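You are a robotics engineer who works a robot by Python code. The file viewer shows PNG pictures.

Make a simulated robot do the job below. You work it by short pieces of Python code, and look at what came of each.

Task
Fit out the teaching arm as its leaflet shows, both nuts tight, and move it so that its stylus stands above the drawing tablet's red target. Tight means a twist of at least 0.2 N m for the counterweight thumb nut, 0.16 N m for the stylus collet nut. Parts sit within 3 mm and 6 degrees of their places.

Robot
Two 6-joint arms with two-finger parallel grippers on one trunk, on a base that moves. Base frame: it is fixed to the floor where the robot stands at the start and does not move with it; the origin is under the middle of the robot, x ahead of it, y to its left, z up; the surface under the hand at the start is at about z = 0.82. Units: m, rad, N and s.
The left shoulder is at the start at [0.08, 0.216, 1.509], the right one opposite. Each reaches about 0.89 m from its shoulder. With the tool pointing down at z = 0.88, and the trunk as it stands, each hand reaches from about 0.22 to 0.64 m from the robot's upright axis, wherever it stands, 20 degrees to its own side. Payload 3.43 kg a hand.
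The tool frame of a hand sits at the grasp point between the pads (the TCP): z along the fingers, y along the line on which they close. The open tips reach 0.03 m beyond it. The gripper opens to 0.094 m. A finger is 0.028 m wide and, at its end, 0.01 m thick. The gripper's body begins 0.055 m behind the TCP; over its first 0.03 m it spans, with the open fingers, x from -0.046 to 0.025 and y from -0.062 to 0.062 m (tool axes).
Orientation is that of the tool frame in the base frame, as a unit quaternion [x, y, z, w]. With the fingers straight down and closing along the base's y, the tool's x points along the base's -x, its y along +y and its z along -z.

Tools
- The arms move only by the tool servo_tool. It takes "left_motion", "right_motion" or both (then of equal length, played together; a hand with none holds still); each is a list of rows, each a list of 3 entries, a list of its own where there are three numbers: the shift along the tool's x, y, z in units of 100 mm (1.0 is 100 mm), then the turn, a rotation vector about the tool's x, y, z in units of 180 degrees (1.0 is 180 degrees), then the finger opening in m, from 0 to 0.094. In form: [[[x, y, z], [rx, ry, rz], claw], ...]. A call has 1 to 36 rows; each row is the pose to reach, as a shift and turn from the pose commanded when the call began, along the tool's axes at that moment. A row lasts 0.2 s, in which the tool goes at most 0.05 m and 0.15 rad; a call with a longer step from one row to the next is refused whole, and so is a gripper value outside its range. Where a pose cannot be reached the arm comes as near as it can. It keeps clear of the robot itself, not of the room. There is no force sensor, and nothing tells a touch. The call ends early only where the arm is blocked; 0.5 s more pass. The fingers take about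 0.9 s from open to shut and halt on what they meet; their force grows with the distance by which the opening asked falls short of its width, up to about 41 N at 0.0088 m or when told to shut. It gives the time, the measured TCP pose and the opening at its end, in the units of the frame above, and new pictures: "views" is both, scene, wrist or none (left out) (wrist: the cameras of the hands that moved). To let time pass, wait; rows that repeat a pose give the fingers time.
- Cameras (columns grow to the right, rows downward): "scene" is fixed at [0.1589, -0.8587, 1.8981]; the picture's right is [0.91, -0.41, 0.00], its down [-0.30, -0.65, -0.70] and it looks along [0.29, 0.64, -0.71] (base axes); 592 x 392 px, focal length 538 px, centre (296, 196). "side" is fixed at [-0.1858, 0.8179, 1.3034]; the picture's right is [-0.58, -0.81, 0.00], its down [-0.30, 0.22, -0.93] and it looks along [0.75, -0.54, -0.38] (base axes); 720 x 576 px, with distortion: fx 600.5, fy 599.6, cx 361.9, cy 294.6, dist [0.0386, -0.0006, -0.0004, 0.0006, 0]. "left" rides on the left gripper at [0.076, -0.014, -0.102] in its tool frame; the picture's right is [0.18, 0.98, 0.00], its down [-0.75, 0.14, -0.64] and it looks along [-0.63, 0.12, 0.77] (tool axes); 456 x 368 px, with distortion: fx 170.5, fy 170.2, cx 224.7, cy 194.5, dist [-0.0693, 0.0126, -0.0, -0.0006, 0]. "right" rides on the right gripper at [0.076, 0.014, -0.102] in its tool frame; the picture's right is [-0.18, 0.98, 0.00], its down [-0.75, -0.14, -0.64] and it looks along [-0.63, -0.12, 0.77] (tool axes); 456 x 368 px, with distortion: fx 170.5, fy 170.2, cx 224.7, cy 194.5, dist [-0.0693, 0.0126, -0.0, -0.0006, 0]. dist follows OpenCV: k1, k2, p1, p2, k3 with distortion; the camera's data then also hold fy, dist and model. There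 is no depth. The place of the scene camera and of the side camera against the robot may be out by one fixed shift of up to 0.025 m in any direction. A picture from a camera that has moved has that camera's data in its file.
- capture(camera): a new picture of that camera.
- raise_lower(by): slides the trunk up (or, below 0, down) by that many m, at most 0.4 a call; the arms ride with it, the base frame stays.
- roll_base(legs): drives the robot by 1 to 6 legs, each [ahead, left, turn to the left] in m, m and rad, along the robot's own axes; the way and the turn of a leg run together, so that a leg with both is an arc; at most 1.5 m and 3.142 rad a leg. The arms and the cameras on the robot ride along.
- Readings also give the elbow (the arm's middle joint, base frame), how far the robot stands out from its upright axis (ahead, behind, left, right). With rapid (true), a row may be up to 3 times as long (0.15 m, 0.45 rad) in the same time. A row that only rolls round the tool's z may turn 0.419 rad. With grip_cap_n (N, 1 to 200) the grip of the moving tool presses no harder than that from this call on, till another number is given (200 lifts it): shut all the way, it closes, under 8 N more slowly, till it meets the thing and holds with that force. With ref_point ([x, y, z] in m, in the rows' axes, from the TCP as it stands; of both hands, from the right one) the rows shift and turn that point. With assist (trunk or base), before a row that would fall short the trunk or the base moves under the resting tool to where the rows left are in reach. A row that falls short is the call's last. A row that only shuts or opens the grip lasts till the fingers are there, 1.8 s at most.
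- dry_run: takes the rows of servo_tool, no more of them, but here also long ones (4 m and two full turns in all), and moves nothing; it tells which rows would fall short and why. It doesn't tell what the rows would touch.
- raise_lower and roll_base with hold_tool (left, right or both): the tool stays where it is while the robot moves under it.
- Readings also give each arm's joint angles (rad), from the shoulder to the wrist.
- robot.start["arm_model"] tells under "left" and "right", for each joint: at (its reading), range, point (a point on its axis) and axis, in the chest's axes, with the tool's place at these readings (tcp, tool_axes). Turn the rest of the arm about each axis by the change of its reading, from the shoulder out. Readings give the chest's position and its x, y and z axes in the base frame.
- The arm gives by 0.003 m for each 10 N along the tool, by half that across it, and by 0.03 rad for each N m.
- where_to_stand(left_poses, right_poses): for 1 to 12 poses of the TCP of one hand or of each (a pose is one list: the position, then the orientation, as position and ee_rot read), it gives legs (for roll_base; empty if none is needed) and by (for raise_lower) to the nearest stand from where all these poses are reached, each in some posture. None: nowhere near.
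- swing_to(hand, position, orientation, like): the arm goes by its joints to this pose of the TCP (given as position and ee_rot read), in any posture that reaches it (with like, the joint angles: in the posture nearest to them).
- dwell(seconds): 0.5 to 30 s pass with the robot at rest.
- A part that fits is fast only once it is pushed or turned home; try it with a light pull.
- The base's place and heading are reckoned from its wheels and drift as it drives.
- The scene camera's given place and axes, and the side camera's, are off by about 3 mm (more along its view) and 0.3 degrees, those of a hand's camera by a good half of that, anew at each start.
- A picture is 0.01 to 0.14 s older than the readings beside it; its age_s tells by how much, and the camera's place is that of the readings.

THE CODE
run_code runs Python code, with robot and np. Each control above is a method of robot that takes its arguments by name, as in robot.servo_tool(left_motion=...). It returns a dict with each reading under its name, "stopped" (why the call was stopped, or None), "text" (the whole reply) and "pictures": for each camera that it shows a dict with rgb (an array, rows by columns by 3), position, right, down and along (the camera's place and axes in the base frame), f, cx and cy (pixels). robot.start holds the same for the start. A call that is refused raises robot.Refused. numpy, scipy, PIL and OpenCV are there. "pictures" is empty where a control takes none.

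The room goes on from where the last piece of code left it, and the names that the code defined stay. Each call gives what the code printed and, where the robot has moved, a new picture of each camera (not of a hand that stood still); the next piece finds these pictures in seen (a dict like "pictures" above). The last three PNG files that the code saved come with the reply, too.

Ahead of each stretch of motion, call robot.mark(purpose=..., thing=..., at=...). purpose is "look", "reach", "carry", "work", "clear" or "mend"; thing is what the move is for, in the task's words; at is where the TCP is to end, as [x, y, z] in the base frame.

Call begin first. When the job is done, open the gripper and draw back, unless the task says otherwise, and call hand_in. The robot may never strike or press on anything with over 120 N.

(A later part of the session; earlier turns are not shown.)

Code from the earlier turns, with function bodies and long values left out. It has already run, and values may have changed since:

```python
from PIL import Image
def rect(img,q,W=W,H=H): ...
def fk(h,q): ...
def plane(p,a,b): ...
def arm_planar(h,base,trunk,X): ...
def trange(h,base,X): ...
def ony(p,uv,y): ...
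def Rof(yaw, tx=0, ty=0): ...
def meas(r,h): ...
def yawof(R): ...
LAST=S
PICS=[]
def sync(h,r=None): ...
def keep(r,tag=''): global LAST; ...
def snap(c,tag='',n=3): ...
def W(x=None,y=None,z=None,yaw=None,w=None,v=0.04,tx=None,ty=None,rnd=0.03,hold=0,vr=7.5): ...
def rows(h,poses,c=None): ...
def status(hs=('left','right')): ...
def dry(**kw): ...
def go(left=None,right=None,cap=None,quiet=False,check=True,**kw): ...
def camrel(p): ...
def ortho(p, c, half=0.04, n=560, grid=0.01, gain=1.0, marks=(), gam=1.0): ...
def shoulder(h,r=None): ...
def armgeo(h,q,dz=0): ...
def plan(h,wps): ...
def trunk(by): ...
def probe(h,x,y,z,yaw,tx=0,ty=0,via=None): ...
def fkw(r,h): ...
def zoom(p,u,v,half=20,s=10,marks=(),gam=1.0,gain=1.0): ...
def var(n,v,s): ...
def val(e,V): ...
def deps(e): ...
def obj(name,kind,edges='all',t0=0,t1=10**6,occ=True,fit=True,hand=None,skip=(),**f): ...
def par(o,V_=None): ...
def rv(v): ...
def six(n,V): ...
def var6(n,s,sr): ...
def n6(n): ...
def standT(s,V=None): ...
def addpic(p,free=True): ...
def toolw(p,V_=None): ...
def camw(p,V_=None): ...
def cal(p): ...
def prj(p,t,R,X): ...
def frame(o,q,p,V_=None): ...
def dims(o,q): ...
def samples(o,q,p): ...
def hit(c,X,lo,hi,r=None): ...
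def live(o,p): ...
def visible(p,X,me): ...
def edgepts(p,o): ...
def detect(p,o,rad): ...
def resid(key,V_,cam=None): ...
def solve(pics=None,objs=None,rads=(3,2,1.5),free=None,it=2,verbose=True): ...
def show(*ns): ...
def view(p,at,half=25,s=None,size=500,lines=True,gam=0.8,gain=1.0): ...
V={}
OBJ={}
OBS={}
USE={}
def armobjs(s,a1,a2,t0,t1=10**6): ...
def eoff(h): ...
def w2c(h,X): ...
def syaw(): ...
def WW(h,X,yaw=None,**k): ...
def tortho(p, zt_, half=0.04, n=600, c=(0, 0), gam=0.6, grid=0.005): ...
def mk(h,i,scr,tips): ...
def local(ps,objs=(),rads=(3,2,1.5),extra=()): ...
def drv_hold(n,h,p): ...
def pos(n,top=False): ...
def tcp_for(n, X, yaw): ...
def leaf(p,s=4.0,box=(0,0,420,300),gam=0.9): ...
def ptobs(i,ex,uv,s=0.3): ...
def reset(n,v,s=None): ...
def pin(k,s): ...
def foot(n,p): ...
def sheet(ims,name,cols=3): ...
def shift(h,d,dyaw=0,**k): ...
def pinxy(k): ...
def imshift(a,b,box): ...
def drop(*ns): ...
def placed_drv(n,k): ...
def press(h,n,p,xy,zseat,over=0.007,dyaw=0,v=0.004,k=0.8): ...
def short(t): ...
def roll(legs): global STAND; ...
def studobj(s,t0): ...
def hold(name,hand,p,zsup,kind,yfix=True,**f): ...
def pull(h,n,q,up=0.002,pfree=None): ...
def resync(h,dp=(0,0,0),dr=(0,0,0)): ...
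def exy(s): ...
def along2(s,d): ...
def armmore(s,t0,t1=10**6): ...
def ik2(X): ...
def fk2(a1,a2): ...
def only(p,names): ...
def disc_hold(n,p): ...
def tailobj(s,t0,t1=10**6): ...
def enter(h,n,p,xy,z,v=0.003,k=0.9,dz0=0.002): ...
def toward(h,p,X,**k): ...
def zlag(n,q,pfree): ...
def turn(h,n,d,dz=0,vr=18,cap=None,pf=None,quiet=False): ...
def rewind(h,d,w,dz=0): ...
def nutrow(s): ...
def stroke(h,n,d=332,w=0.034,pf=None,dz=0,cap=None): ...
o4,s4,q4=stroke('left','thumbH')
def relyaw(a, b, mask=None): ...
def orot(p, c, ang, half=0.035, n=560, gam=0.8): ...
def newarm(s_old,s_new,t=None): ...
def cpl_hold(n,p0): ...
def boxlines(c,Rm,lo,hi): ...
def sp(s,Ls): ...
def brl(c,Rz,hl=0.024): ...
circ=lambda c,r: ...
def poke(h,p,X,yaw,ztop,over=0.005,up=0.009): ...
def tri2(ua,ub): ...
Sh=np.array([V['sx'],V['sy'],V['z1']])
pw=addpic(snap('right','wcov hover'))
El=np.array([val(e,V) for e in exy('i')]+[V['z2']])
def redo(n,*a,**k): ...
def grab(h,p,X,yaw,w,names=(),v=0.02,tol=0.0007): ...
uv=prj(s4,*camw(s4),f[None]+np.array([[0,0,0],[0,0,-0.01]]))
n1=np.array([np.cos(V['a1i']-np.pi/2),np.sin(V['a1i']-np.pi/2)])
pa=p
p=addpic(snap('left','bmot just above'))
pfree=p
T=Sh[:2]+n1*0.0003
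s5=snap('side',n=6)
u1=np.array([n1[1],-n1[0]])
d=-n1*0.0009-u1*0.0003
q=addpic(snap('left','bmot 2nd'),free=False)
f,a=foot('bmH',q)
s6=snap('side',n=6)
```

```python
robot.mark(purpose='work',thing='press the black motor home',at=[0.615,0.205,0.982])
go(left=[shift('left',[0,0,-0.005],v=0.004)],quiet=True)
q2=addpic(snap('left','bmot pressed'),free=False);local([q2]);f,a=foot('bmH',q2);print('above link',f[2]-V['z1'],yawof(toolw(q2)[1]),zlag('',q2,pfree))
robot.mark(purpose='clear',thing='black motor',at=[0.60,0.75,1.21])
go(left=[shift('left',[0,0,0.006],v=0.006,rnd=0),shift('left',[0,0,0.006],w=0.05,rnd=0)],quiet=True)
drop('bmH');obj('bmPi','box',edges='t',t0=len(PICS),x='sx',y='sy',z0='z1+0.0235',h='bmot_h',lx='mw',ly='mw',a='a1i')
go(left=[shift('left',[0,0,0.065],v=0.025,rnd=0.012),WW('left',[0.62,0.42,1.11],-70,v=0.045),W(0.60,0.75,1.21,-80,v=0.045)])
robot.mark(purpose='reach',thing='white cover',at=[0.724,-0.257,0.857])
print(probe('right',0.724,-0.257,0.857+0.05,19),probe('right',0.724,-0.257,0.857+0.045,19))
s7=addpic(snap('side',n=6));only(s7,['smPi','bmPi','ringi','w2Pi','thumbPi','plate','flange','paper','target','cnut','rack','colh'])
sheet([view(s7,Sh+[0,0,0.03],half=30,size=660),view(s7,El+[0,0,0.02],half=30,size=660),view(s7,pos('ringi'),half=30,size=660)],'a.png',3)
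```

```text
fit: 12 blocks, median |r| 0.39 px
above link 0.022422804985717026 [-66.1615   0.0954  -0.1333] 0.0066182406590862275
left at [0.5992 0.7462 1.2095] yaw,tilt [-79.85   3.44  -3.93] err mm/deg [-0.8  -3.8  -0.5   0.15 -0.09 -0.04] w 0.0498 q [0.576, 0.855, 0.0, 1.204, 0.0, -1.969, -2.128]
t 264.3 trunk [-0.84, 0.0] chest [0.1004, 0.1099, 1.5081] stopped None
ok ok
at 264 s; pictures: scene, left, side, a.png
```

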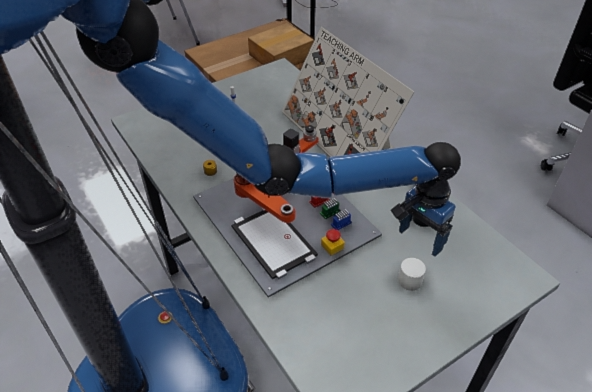

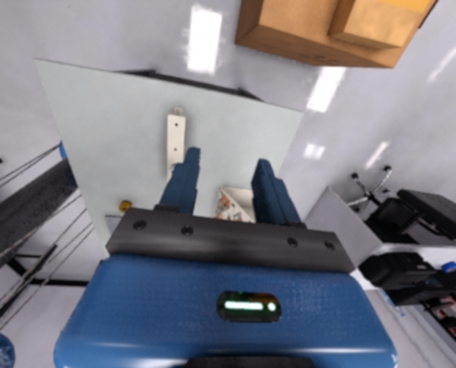

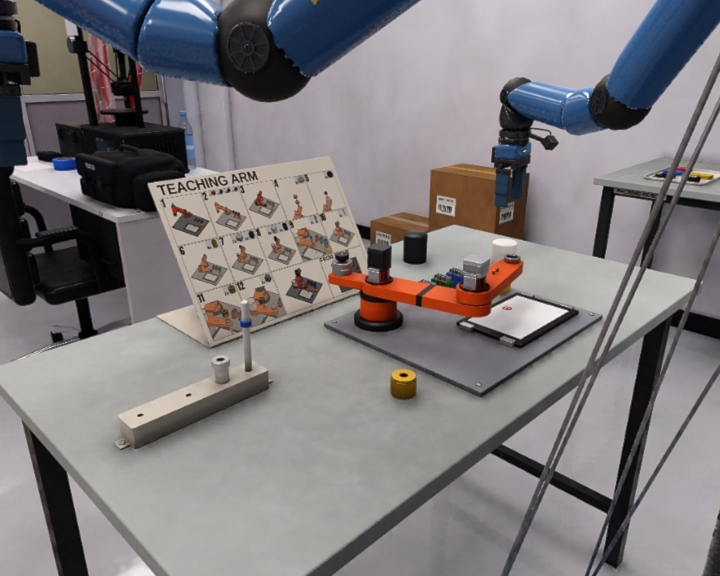

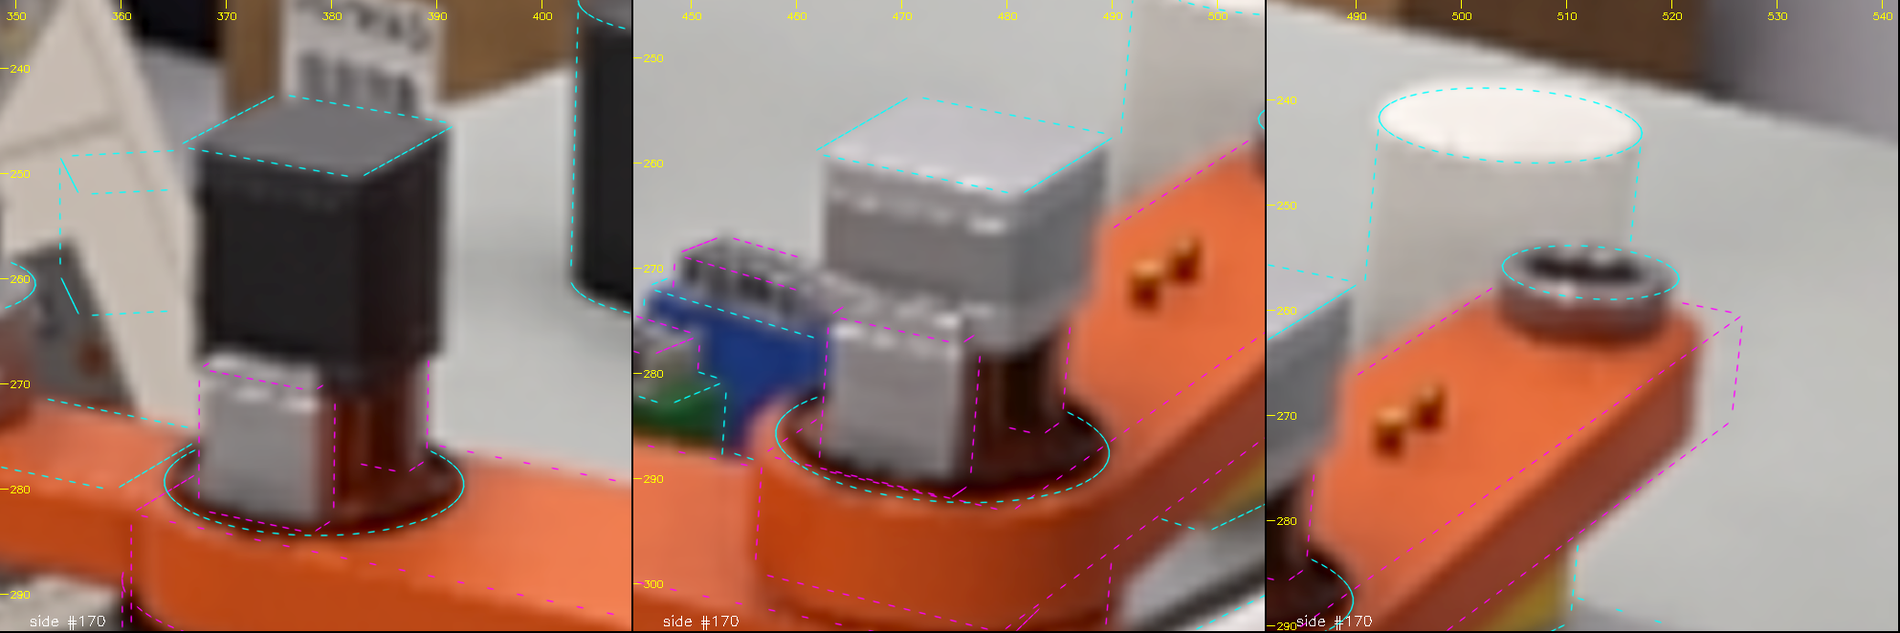

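```python
trunk(-0.05)
p=addpic(snap('right','wcov hover'));local([pw,p],['wcov']);show('wcov')
q=grab('right',p,pos('wcov')+[0,0,0.039],19.2,0.074,['wcov']);show('wcov')
Image.fromarray(view(q,pos('wcov',True),half=90,size=900)).save('a.png')
```

```text
left at [0.5988 0.7472 1.1605] yaw,tilt [-79.68   3.45  -3.92] err mm/deg [-1.2  -2.8   0.5   0.32 -0.09 -0.04] w 0.0498 q [0.576, 0.853, 0.0, 1.206, 0.0, -1.969, -2.129]
right at [ 0.7248 -0.2555  0.9513] yaw,tilt [19.11 -0.08  0.45] err mm/deg [ 0.31  0.21  1.52  0.09 -0.08  0.45] w 0.0802 q [0.473, 0.543, 0.0, 1.11, -0.003, -1.658, -0.648]
t 265.5 trunk [-0.79, 0.05] chest [0.099, 0.1102, 1.4573] stopped None
fit: 30 blocks, median |r| 0.27 px
wcov x=724.0(0.1) y=-256.9(0.1) z0=818.2(0.4) h=52.6(0.1) r=28.8(0.1) views [42, 105, 107, 118, 119, 125, 136, 171]
fit: 23 blocks, median |r| 0.24 px
at [ 0.7239 -0.2571  0.8557] [19.1501  0.1707  0.1248] off [0.088  0.1805 1.5733]
wcov x=724.0(0.1) y=-256.9(0.1) z0=818.2(0.4) h=52.6(0.1) r=28.8(0.1) views [105, 107, 118, 119, 125, 136, 171, 172]
at 268 s; pictures: scene, right, left, side, a.png
```

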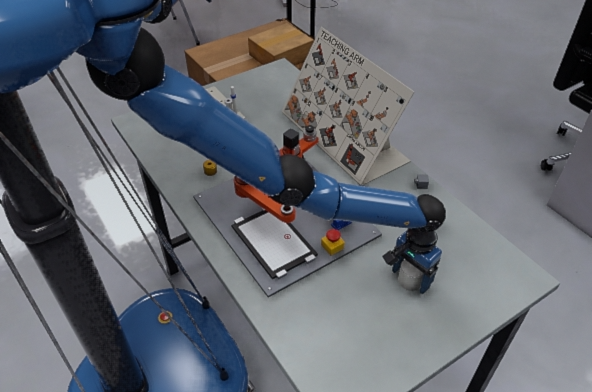

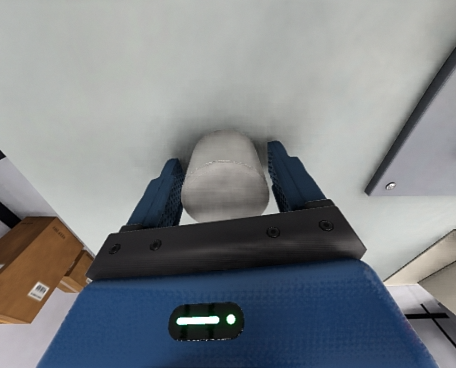

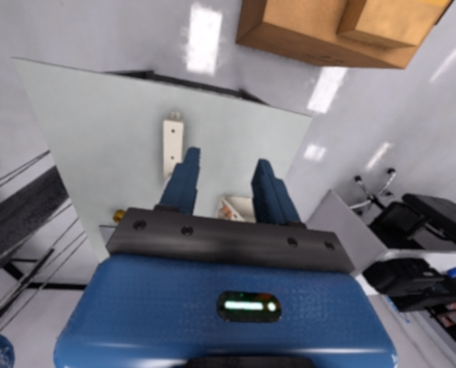

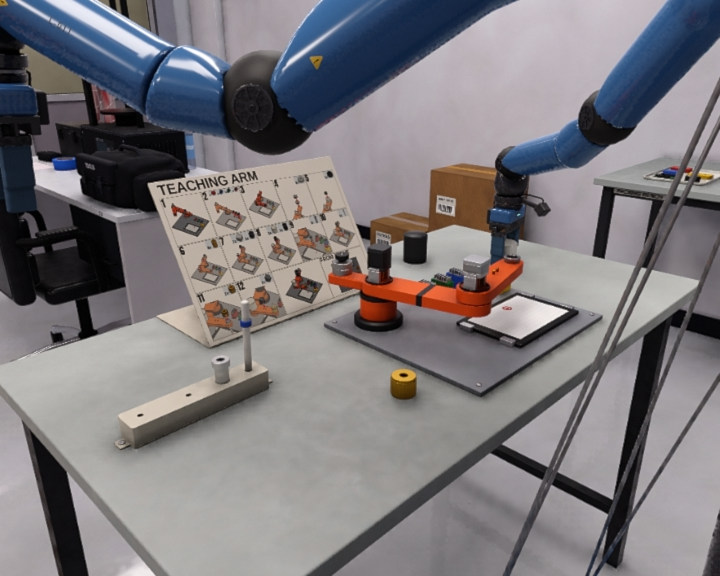

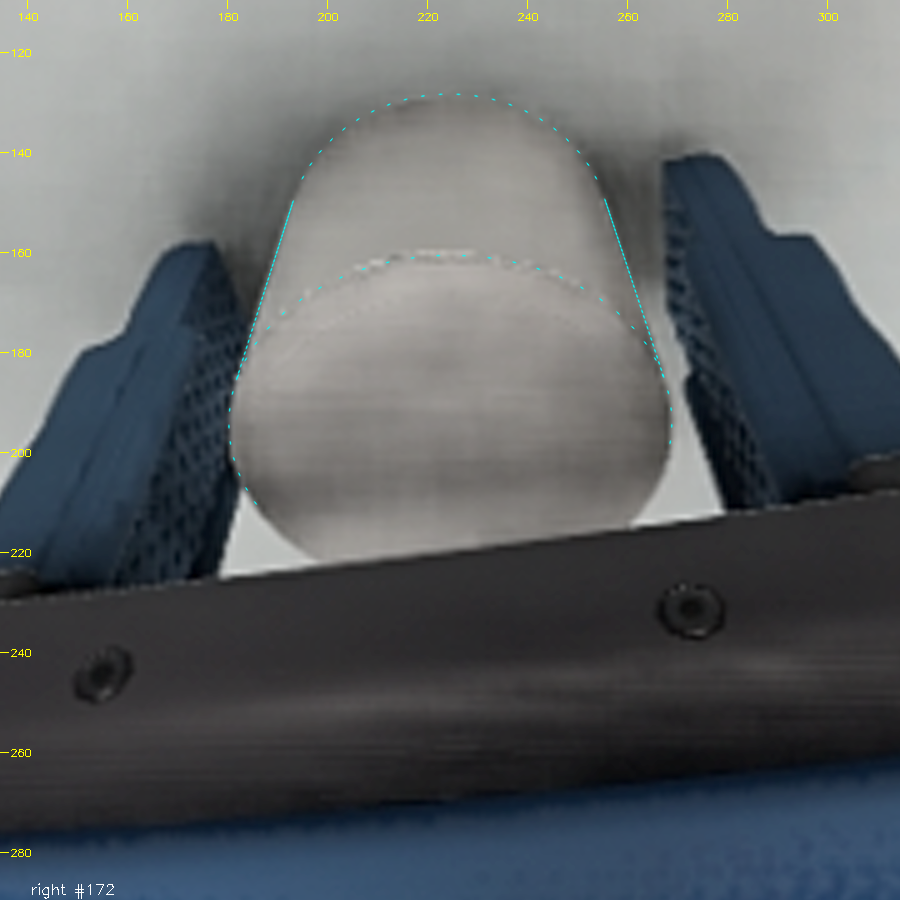

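```python
go(right=[W(w=0)],quiet=True);print(LAST['right_width'])
p0=addpic(snap('right','wcov grip'),free=False);OBJ['wcov']['t1']=p0['id']
hold('wcH','right',p0,'zt','cyl',r='wcov_r',h='wcov_h',yfix=False)
local([p0],['wcH']);show('wcH')
robot.mark(purpose='carry',thing='white cover to the elbow',at=[0.450,0.133,0.970])
trunk(0.05)
X=tcp_for('wcH',El+[0,0,0.057],19.2);print(X)
go(right=[WW('right',[0.68,-0.21,1.01],v=0.04),WW('right',[0.50,0.06,1.036],v=0.045),WW('right',X,19.2,v=0.02)])
p=addpic(snap('right','wcov above elbow'));local([p0,p],['wcH']);show('wcH');f,a=foot('wcH',p);print(f,a,(El-f)*1000,yawof(toolw(p)[1]))
s5=snap('side',n=6);uv=prj(s4,*camw(s4),f[None]+np.array([[0,0,0],[0,0,-0.01]]))
sheet([view(p,El+[0,0,0.05],half=70,size=700),zoom(s5,uv[0,0],uv[0,1],40,9,marks=uv)],'a.png',3)
```

```text
0.0566
fit: 2 blocks, median |r| 0.31 px
wcH z0=-38.1(0.4) r=28.8(0.1) h=52.6(0.1) x=0.0(0.2) y=-0.6(0.1) views [173]
left at [0.6012 0.7474 1.2099] yaw,tilt [-79.68   3.36  -3.85] err mm/deg [ 1.2  -2.6  -0.1   0.32 -0.17  0.04] w 0.0498 q [0.576, 0.852, 0.0, 1.206, 0.0, -1.967, -2.128]
right at [ 0.7255 -0.2563  0.9053] yaw,tilt [19.23  0.07  0.25] err mm/deg [ 0.25 -0.42 -0.03  0.19  0.07  0.25] w 0.0566 q [0.475, 0.639, 0.0, 0.635, 0.002, -1.278, -0.649]
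t 270.1 trunk [-0.84, 0.0] chest [0.0996, 0.11, 1.5075] stopped None
[0.4501 0.1333 1.0276]
right at [0.4504 0.1342 1.0284] yaw,tilt [19.    0.38 -0.17] err mm/deg [-0.15 -0.18  1.32 -0.23  0.21  0.01] w 0.0568 q [-0.595, -0.052, 0.0, 2.023, 0.002, -1.963, 0.422]
t 273.8 trunk [-0.84, 0.0] chest [0.0996, 0.11, 1.5091] stopped None
fit: 16 blocks, median |r| 0.24 px
wcH z0=-38.1(0.3) r=28.8(0.1) h=52.6(0.1) x=0.1(0.1) y=-0.7(0.1) views [173, 174]
[0.4496 0.1343 0.9906] 19.12866487775925 [  0.6642  -1.5553 -58.1261] [19.129   0.2172 -0.186 ]
at 274 s; pictures: scene, right, left, side, a.png
```

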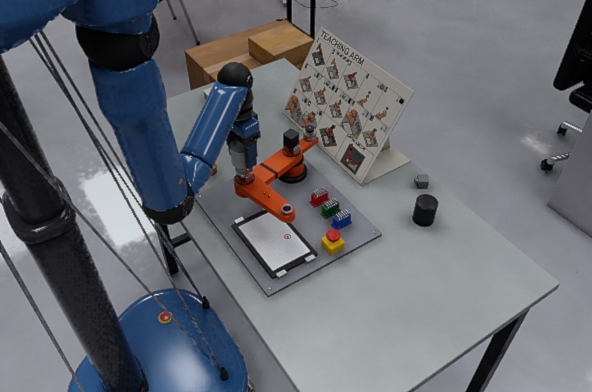

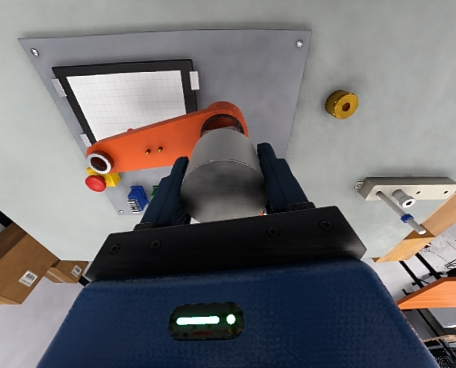

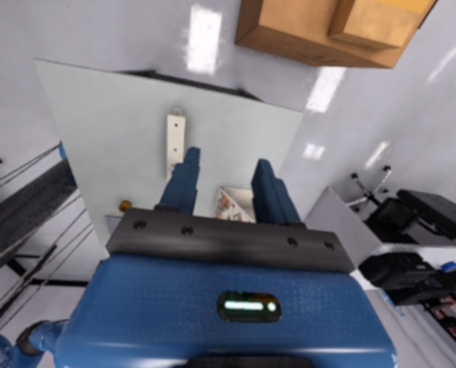

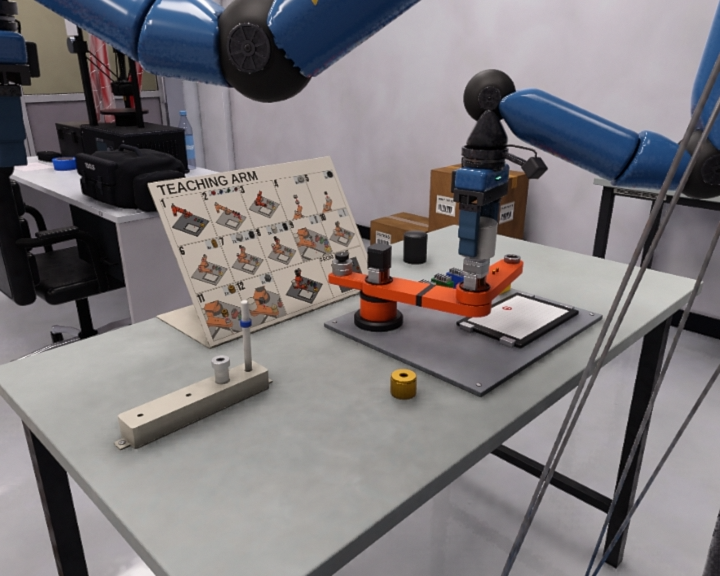

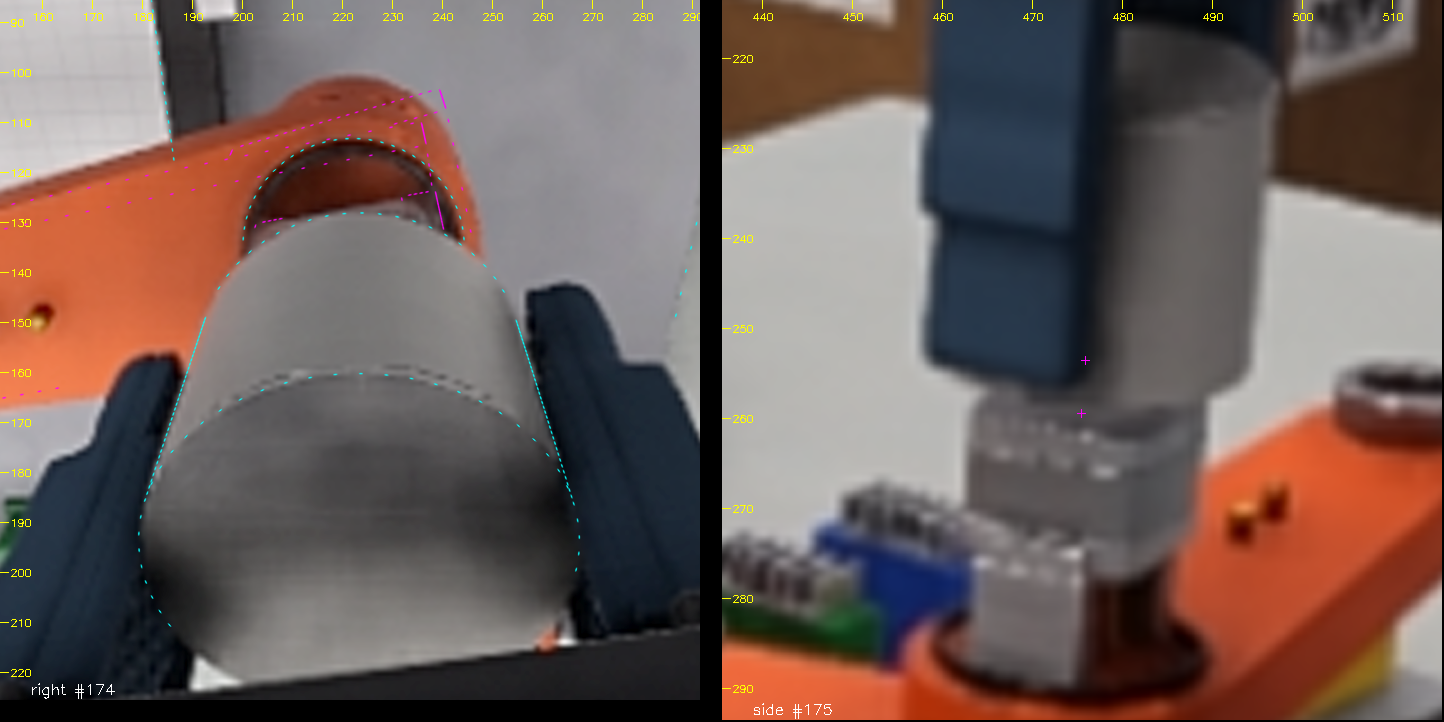

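```python
ARMX={}
def rearm(old,new,t):
    newarm(old,new,t)
    for k,fn in ARMX.items():
        if k+old in OBJ: OBJ[k+old]['t1']=min(t,OBJ[k+old]['t1'])
        fn(new,t)
    for k in [k for k in OBS if k[0]>=t and OBJ[k[1]]['t1']<=k[0]]:del OBS[k]
    for k in('sshaft','eshaft'):OBJ[k+new]['t1']=t
ARMX['smP']=lambda s,t:obj('smP'+s,'box',edges='t',t0=t,x=exy(s)[0],y=exy(s)[1],z0='z2+0.0243',h='smot_h',lx='mw',ly='mw',a='a2'+s)
ARMX['bmP']=lambda s,t:obj('bmP'+s,'box',edges='t',t0=t,x='sx',y='sy',z0='z1+0.0235',h='bmot_h',lx='mw',ly='mw',a='a1'+s)
OBJ['cNP']['t1']=140;OBJ['cFP']['t1']=160
rearm('i','j',170);only(USE[170],['smPj','bmPj','ringj','eringj','w2Pj','thumbPj'])
OBJ['smPj']['t1']=174
local([USE[170],p],extra=['a1j','a2j']);print(np.degrees([V['a1j'],V['a2j'],V['a1i'],V['a2i']]));show('ringj','eringj')
El=pos('eringj');f,a=foot('wcH',p);print((El-f)*1000)
pa=p
go(right=[shift('right',[*((El-f)[:2]*0.8),-0.004],v=0.003,rnd=0.002),shift('right',[*((El-f)[:2]*0.8),V['z2']+0.009-f[2]],v=0.009)],quiet=True)
p=addpic(snap('right','wcov just above'));local([pa,p],extra=['a1j','a2j']);El=pos('eringj');f,a=foot('wcH',p);print(f,a,(El-f)*1000,yawof(toolw(p)[1]),zlag('',p,pa))
s5=snap('side',n=6)
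sheet([view(p,El+[0,0,0.02],half=45,size=700),zoom(s5,475,275,25,14)],'a.png',3)
```

```text
fit: 20 blocks, median |r| 0.24 px
[203.9004 289.1076 203.6661 288.7936]
ringj x=503.1 y=-19.6 z0=932.5(0.4) h=9.3(0.1) r=15.0(0.0) views [170, 174]
eringj x=450.6 y=132.0 z0=932.5(0.4) h=0.5 r=25.7(0.0) views [170, 174]
[  0.6964  -1.8187 -58.3434]
fit: 33 blocks, median |r| 0.24 px
[0.4507 0.1327 0.9416] 19.140757422919098 [-0.1535 -0.6142 -9.088 ] [19.141   0.2357 -0.0835] 8.362634268921365e-05
at 276 s; pictures: scene, right, side, a.png
```

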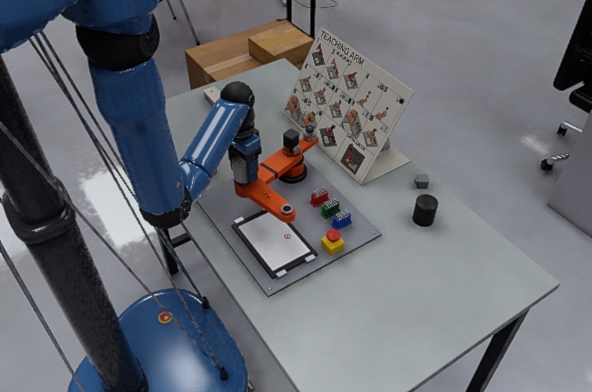

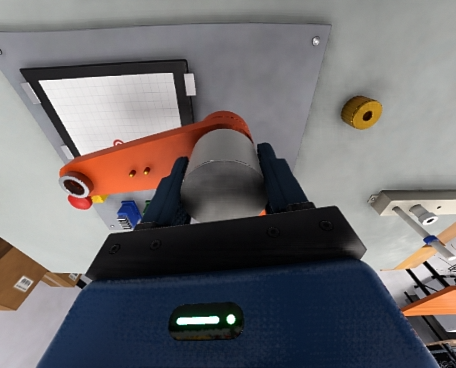

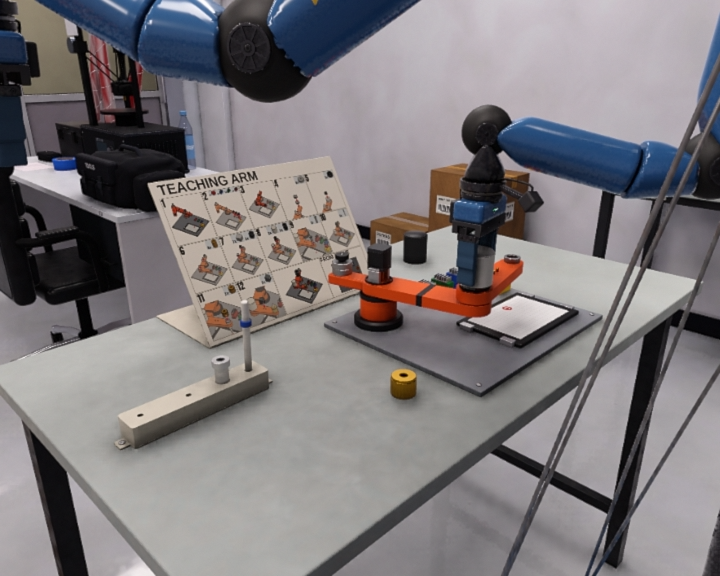

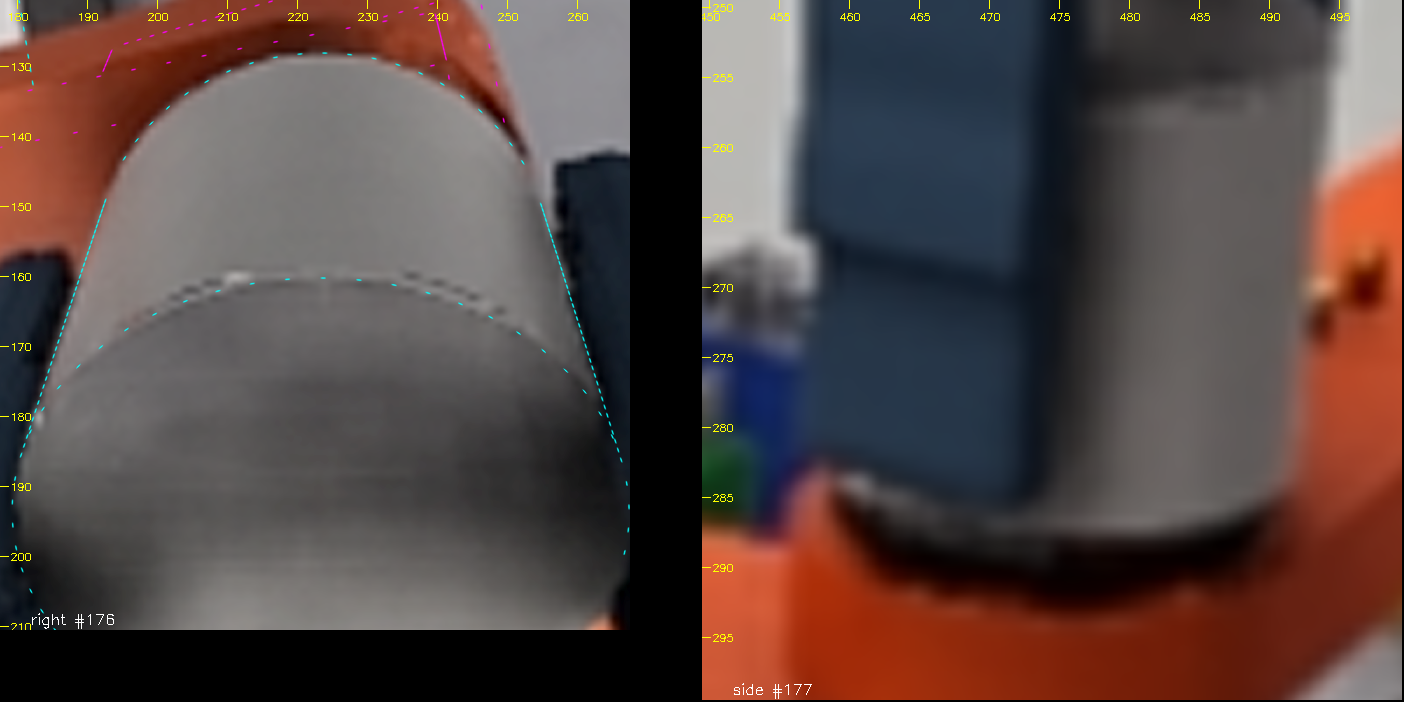

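```python
pfree=p
robot.mark(purpose='work',thing='press the white cover home',at=[0.450,0.132,0.970])
q=press('right','wcH',p,El[:2],V['z2'],over=0.0065,k=0.7);print(yawof(toolw(q)[1]),zlag('',q,pfree))
s6=snap('side',n=6)
sheet([view(q,El+[0,0,0.02],half=45,size=700),zoom(s6,475,275,25,14)],'a.png',3)
```

```text
right at [0.4516 0.1338 0.9729] yaw,tilt [19.23 -0.15  0.21] err mm/deg [ 0.58  1.32 10.75 -0.   -0.32  0.39] w 0.0568 q [-0.59, -0.07, 0.0, 1.864, 0.002, -1.801, 0.417]
t 277.1 trunk [-0.84, 0.0] chest [0.0978, 0.1096, 1.5087] stopped None
fit: 13 blocks, median |r| 0.25 px
pressed foot [0.4511 0.1328 0.936 ] 19.2 off [-0.566  -0.7152] above seat 3.5
[19.1572 -0.2468  0.3968] 0.009991478152062472
at 277 s; pictures: scene, right, side, a.png
```

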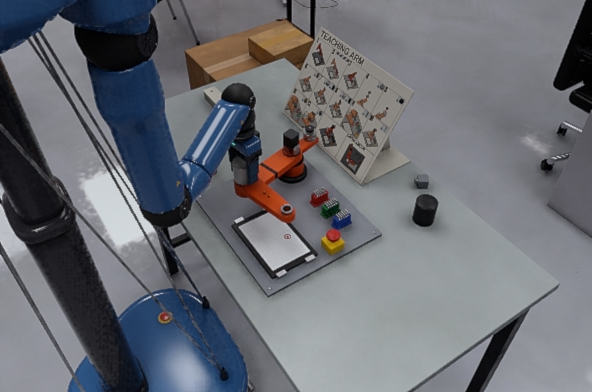

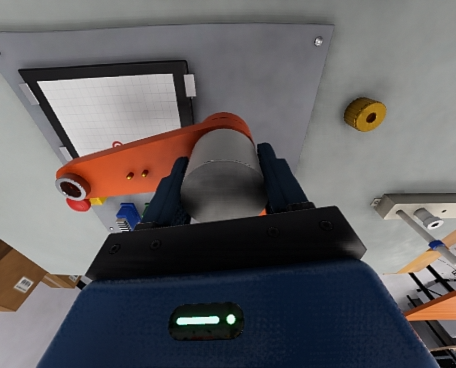

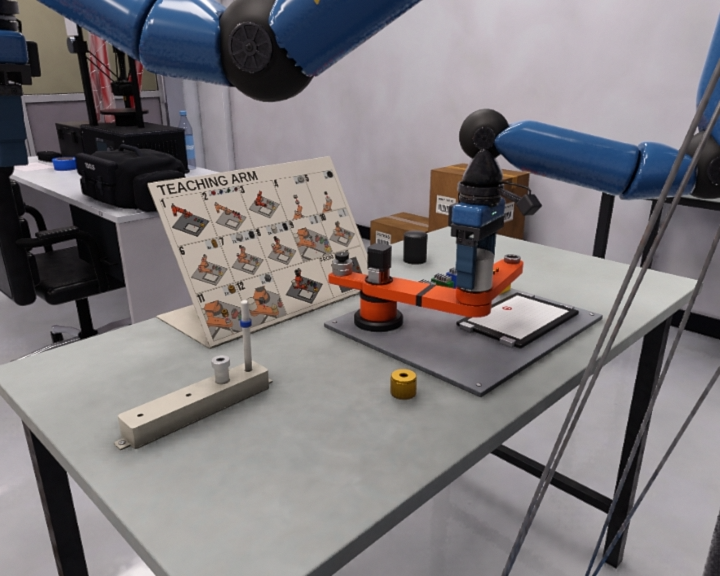

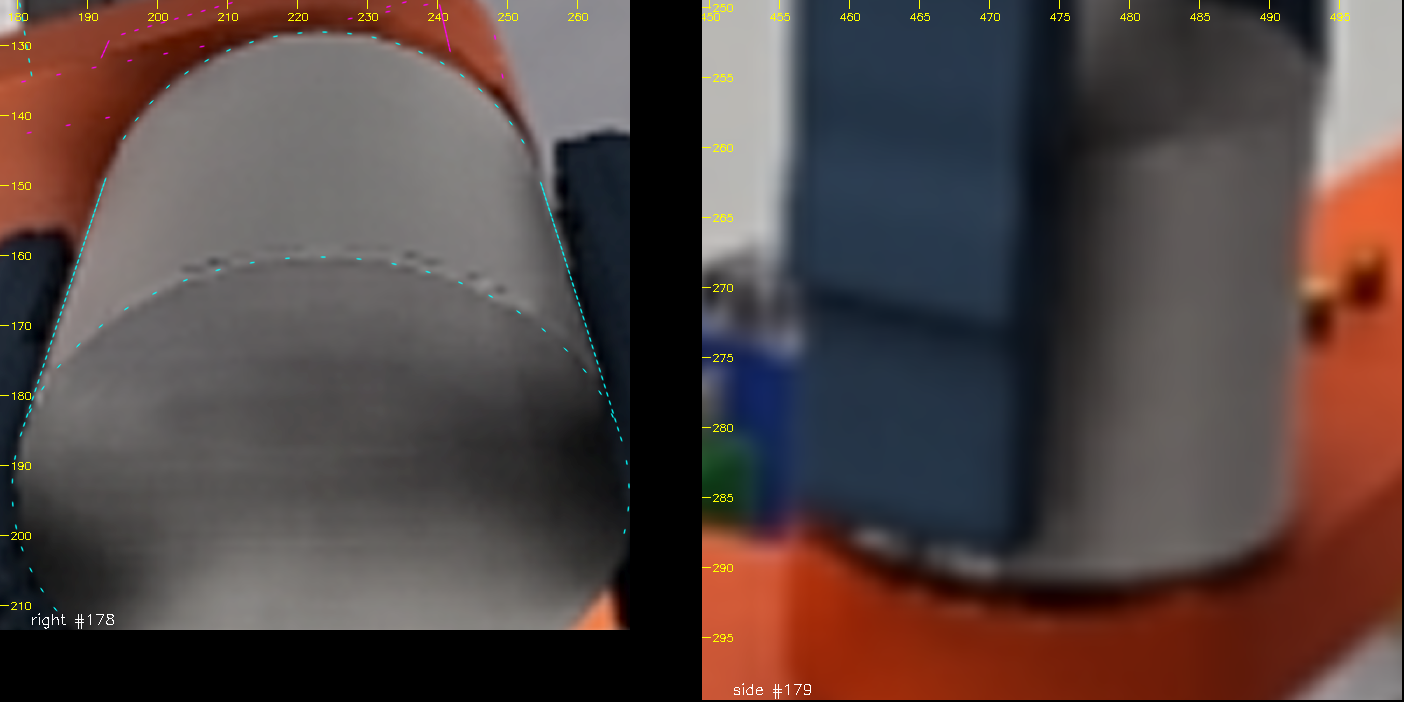

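```python
d=np.array([-0.0006,-0.0007])
go(right=[shift('right',[0,0,0.010],v=0.01,rnd=0),shift('right',[*d,0.010],v=0.0011,rnd=0),shift('right',[*d,0.002],v=0.003)],quiet=True)
q=addpic(snap('right','wcov 2nd'),free=False);local([q]);f,a=foot('wcH',q);print('above link',f[2]-V['z2'],(El-f)[:2]*1000,a,yawof(toolw(q)[1]),zlag('',q,pfree))
s7=snap('side',n=6)
sheet([zoom(s6,475,275,25,14),zoom(s7,475,275,25,14)],'a.png',3)
```

```text
fit: 13 blocks, median |r| 0.24 px
above link -3.724572176522223e-05 [ 0.0155 -0.3444] 19.141942501453304 [19.1419  0.1109  0.0429] 0.00446231426930388
at 279 s; pictures: scene, right, side, a.png
```

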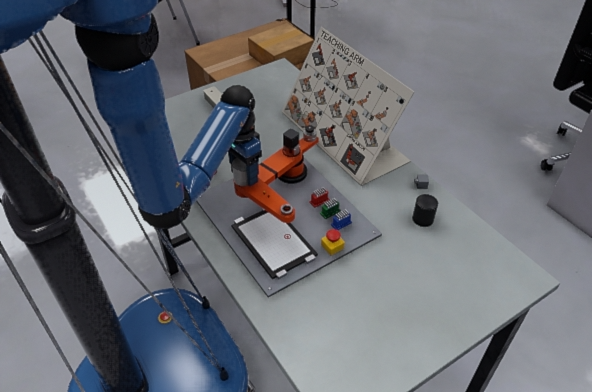

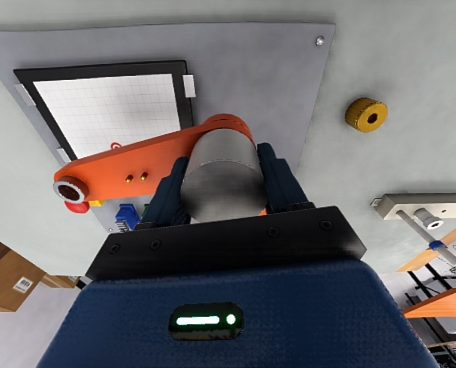

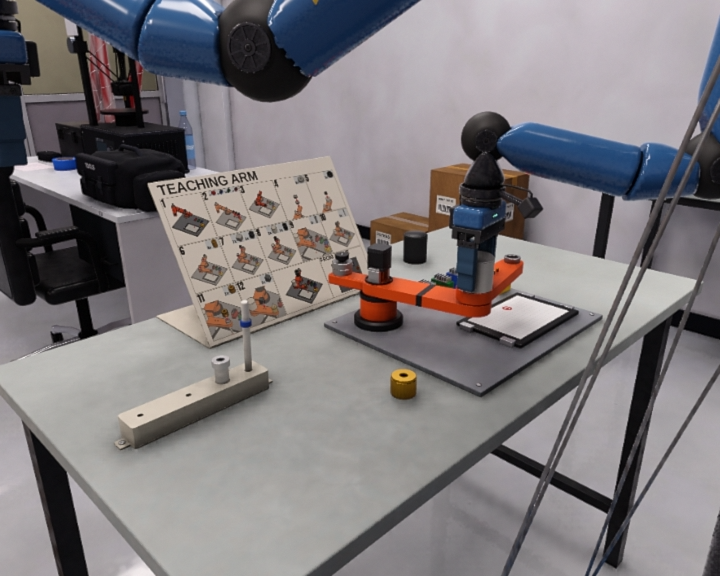

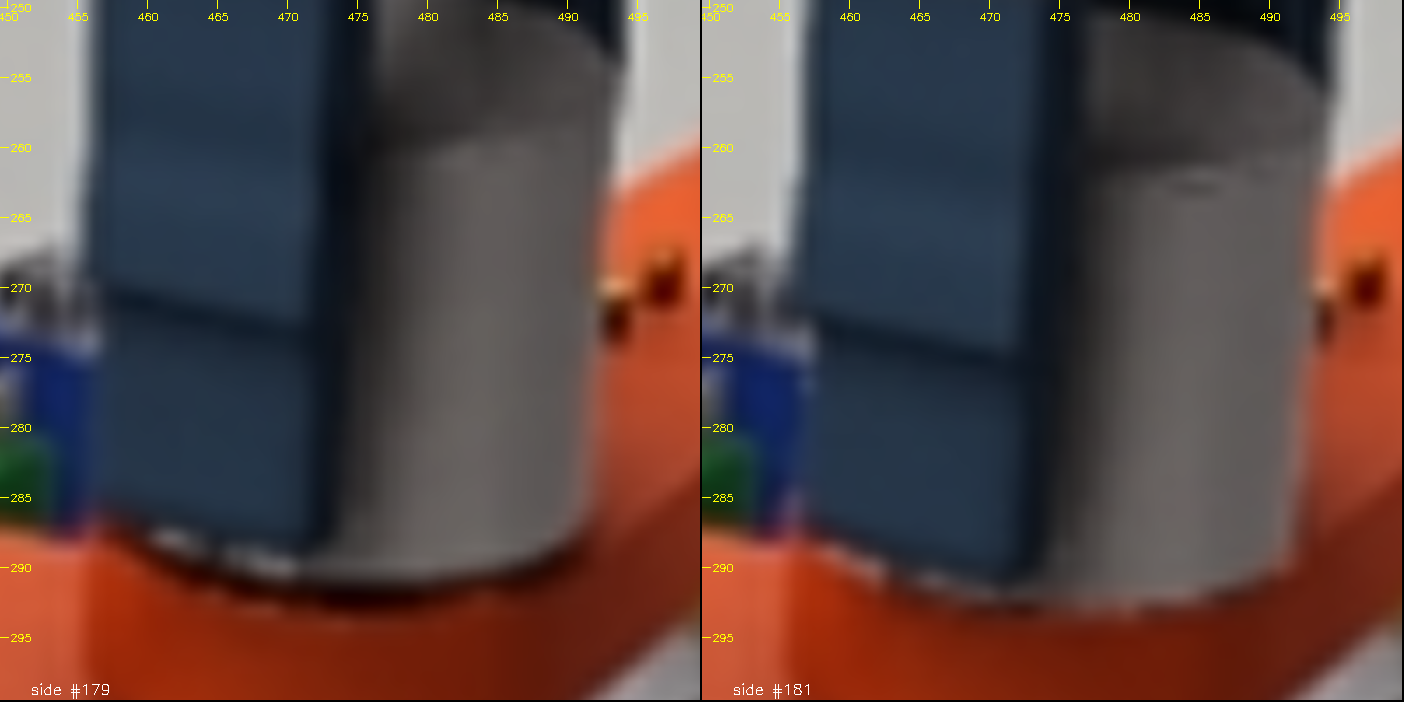

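```python
go(right=[shift('right',[0,0,-0.003],v=0.003)],quiet=True)
r=pull('right','wcH',q,up=0.0015,pfree=pfree);print(yawof(toolw(r)[1]),zlag('',r,pfree),foot('wcH',r)[0][2]-V['z2'])
s8=snap('side',n=6)
sheet([zoom(s7,475,275,25,14),zoom(s8,475,275,25,14)],'a.png',3)
```

```text
fit: 13 blocks, median |r| 0.25 px
rise under pull mm -0.01
[19.1156  0.1125  0.0612] -0.0015108370988135 -4.8183590900419127e-05
at 280 s; pictures: scene, side, a.png
```

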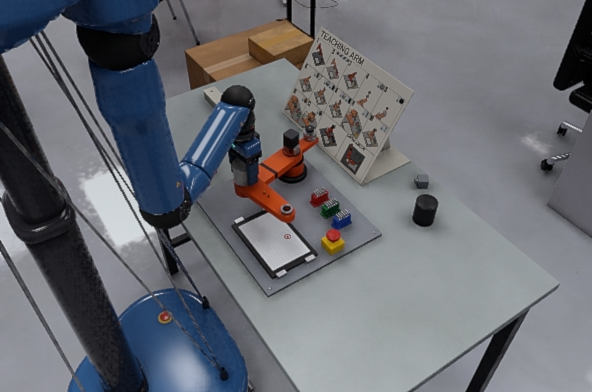

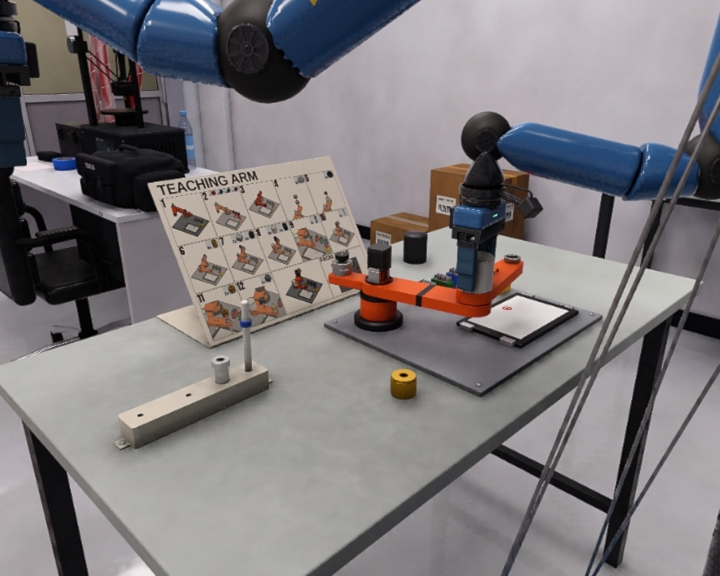

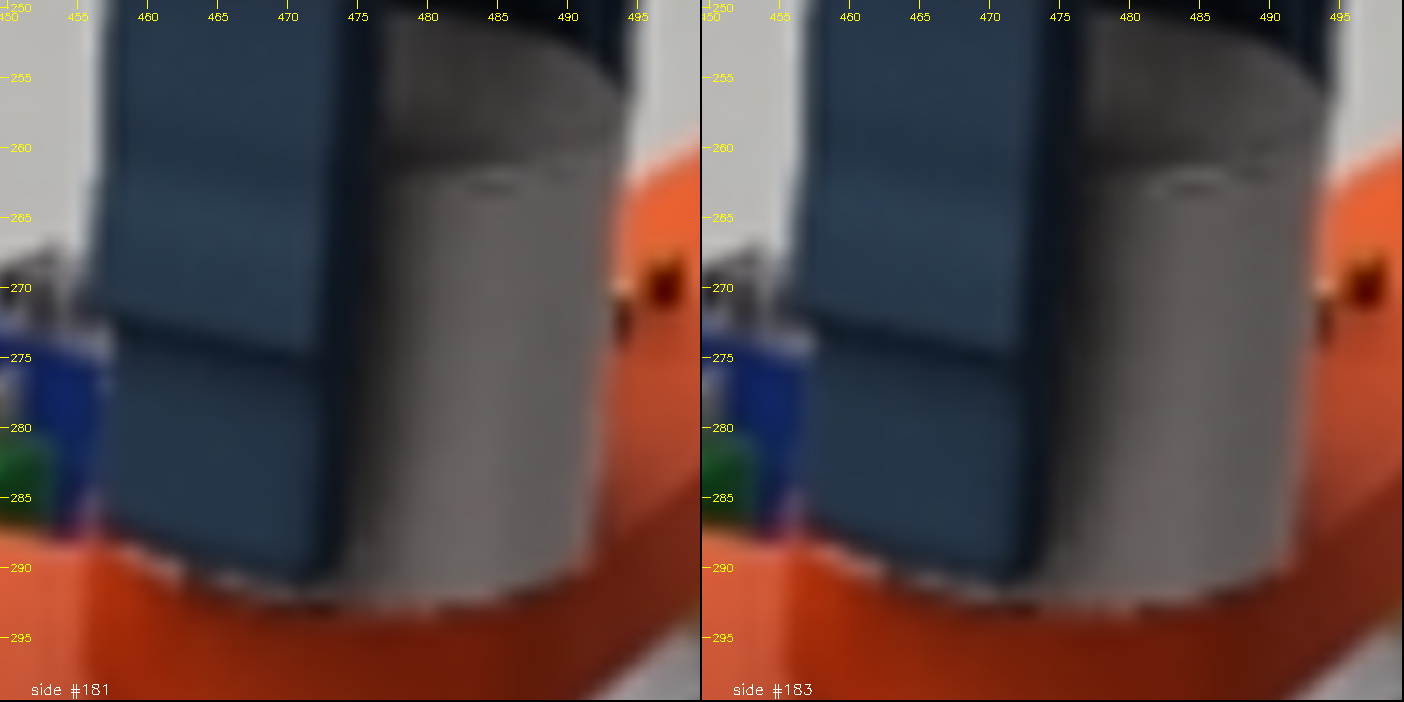

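```python
robot.mark(purpose='clear',thing='white cover',at=[0.450,0.132,1.03])
go(right=[shift('right',[0,0,-0.001],w=0.076,rnd=0)],quiet=True)
drop('wcH')
ARMX.pop('smP');ARMX['wcP']=lambda s,t:obj('wcP'+s,'cyl',edges='all',t0=t,x=exy(s)[0],y=exy(s)[1],z0='z2',h='wcov_h',r='wcov_r')
ARMX['wcP']('j',len(PICS));OBJ['eringj']['t1']=176
robot.mark(purpose='reach',thing='black cover',at=[0.867,-0.100,0.863])
w=[shift('right',[0,0,0.060],v=0.025,rnd=0.006),WW('right',[0.50,0.10,1.045],v=0.03),WW('right',[0.70,-0.01,1.09],22,w=0.08,v=0.045),WW('right',pos('bcov')+[0,0,0.28+0.108],23.9,v=0.045)]
go(right=w);trunk(-0.28)
p=addpic(snap('right','bcov hover'));local([p],['bcov']);show('bcov');print(toolw(p)[0],yawof(toolw(p)[1]))
print(probe('right',*w2c('right',pos('bcov')+[0,0,0.044]),23.9))
Image.fromarray(view(p,pos('bcov',True),half=110,size=900)).save('a.png')
```

```text
right at [ 0.867  -0.0984  1.2057] yaw,tilt [23.65  0.2   0.16] err mm/deg [-0.69  0.04 -0.03 -0.27  0.2   0.16] w 0.0798 q [0.175, 1.091, 0.0, 0.714, 0.003, -1.808, -0.426]
t 284.6 trunk [-0.84, 0.0] chest [0.1, 0.1093, 1.508] stopped None
left at [0.6006 0.7488 0.9294] yaw,tilt [-79.68   3.45  -3.92] err mm/deg [ 0.6  -1.2  -0.6   0.32 -0.09 -0.04] w 0.0498 q [0.574, 0.852, 0.0, 1.204, 0.0, -1.965, -2.128]
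right at [ 0.8675 -0.0983  0.9266] yaw,tilt [23.65  0.2   0.16] err mm/deg [-0.19  0.14  0.87 -0.27  0.2   0.16] w 0.0798 q [0.173, 1.087, 0.0, 0.714, 0.002, -1.805, -0.424]
t 288.5 trunk [-0.56, 0.28] chest [0.1004, 0.1099, 1.2304] stopped None
fit: 18 blocks, median |r| 0.15 px
bcov x=867.1(0.0) y=-99.7(0.0) z0=818.2(0.4) h=67.3(0.1) r=28.4(0.0) views [125, 124, 127, 128, 133, 134, 136, 184]
[ 0.8685 -0.099   0.9261] [23.652   0.1283  0.1738]
ok
at 289 s; pictures: scene, right, left, side, a.png
```

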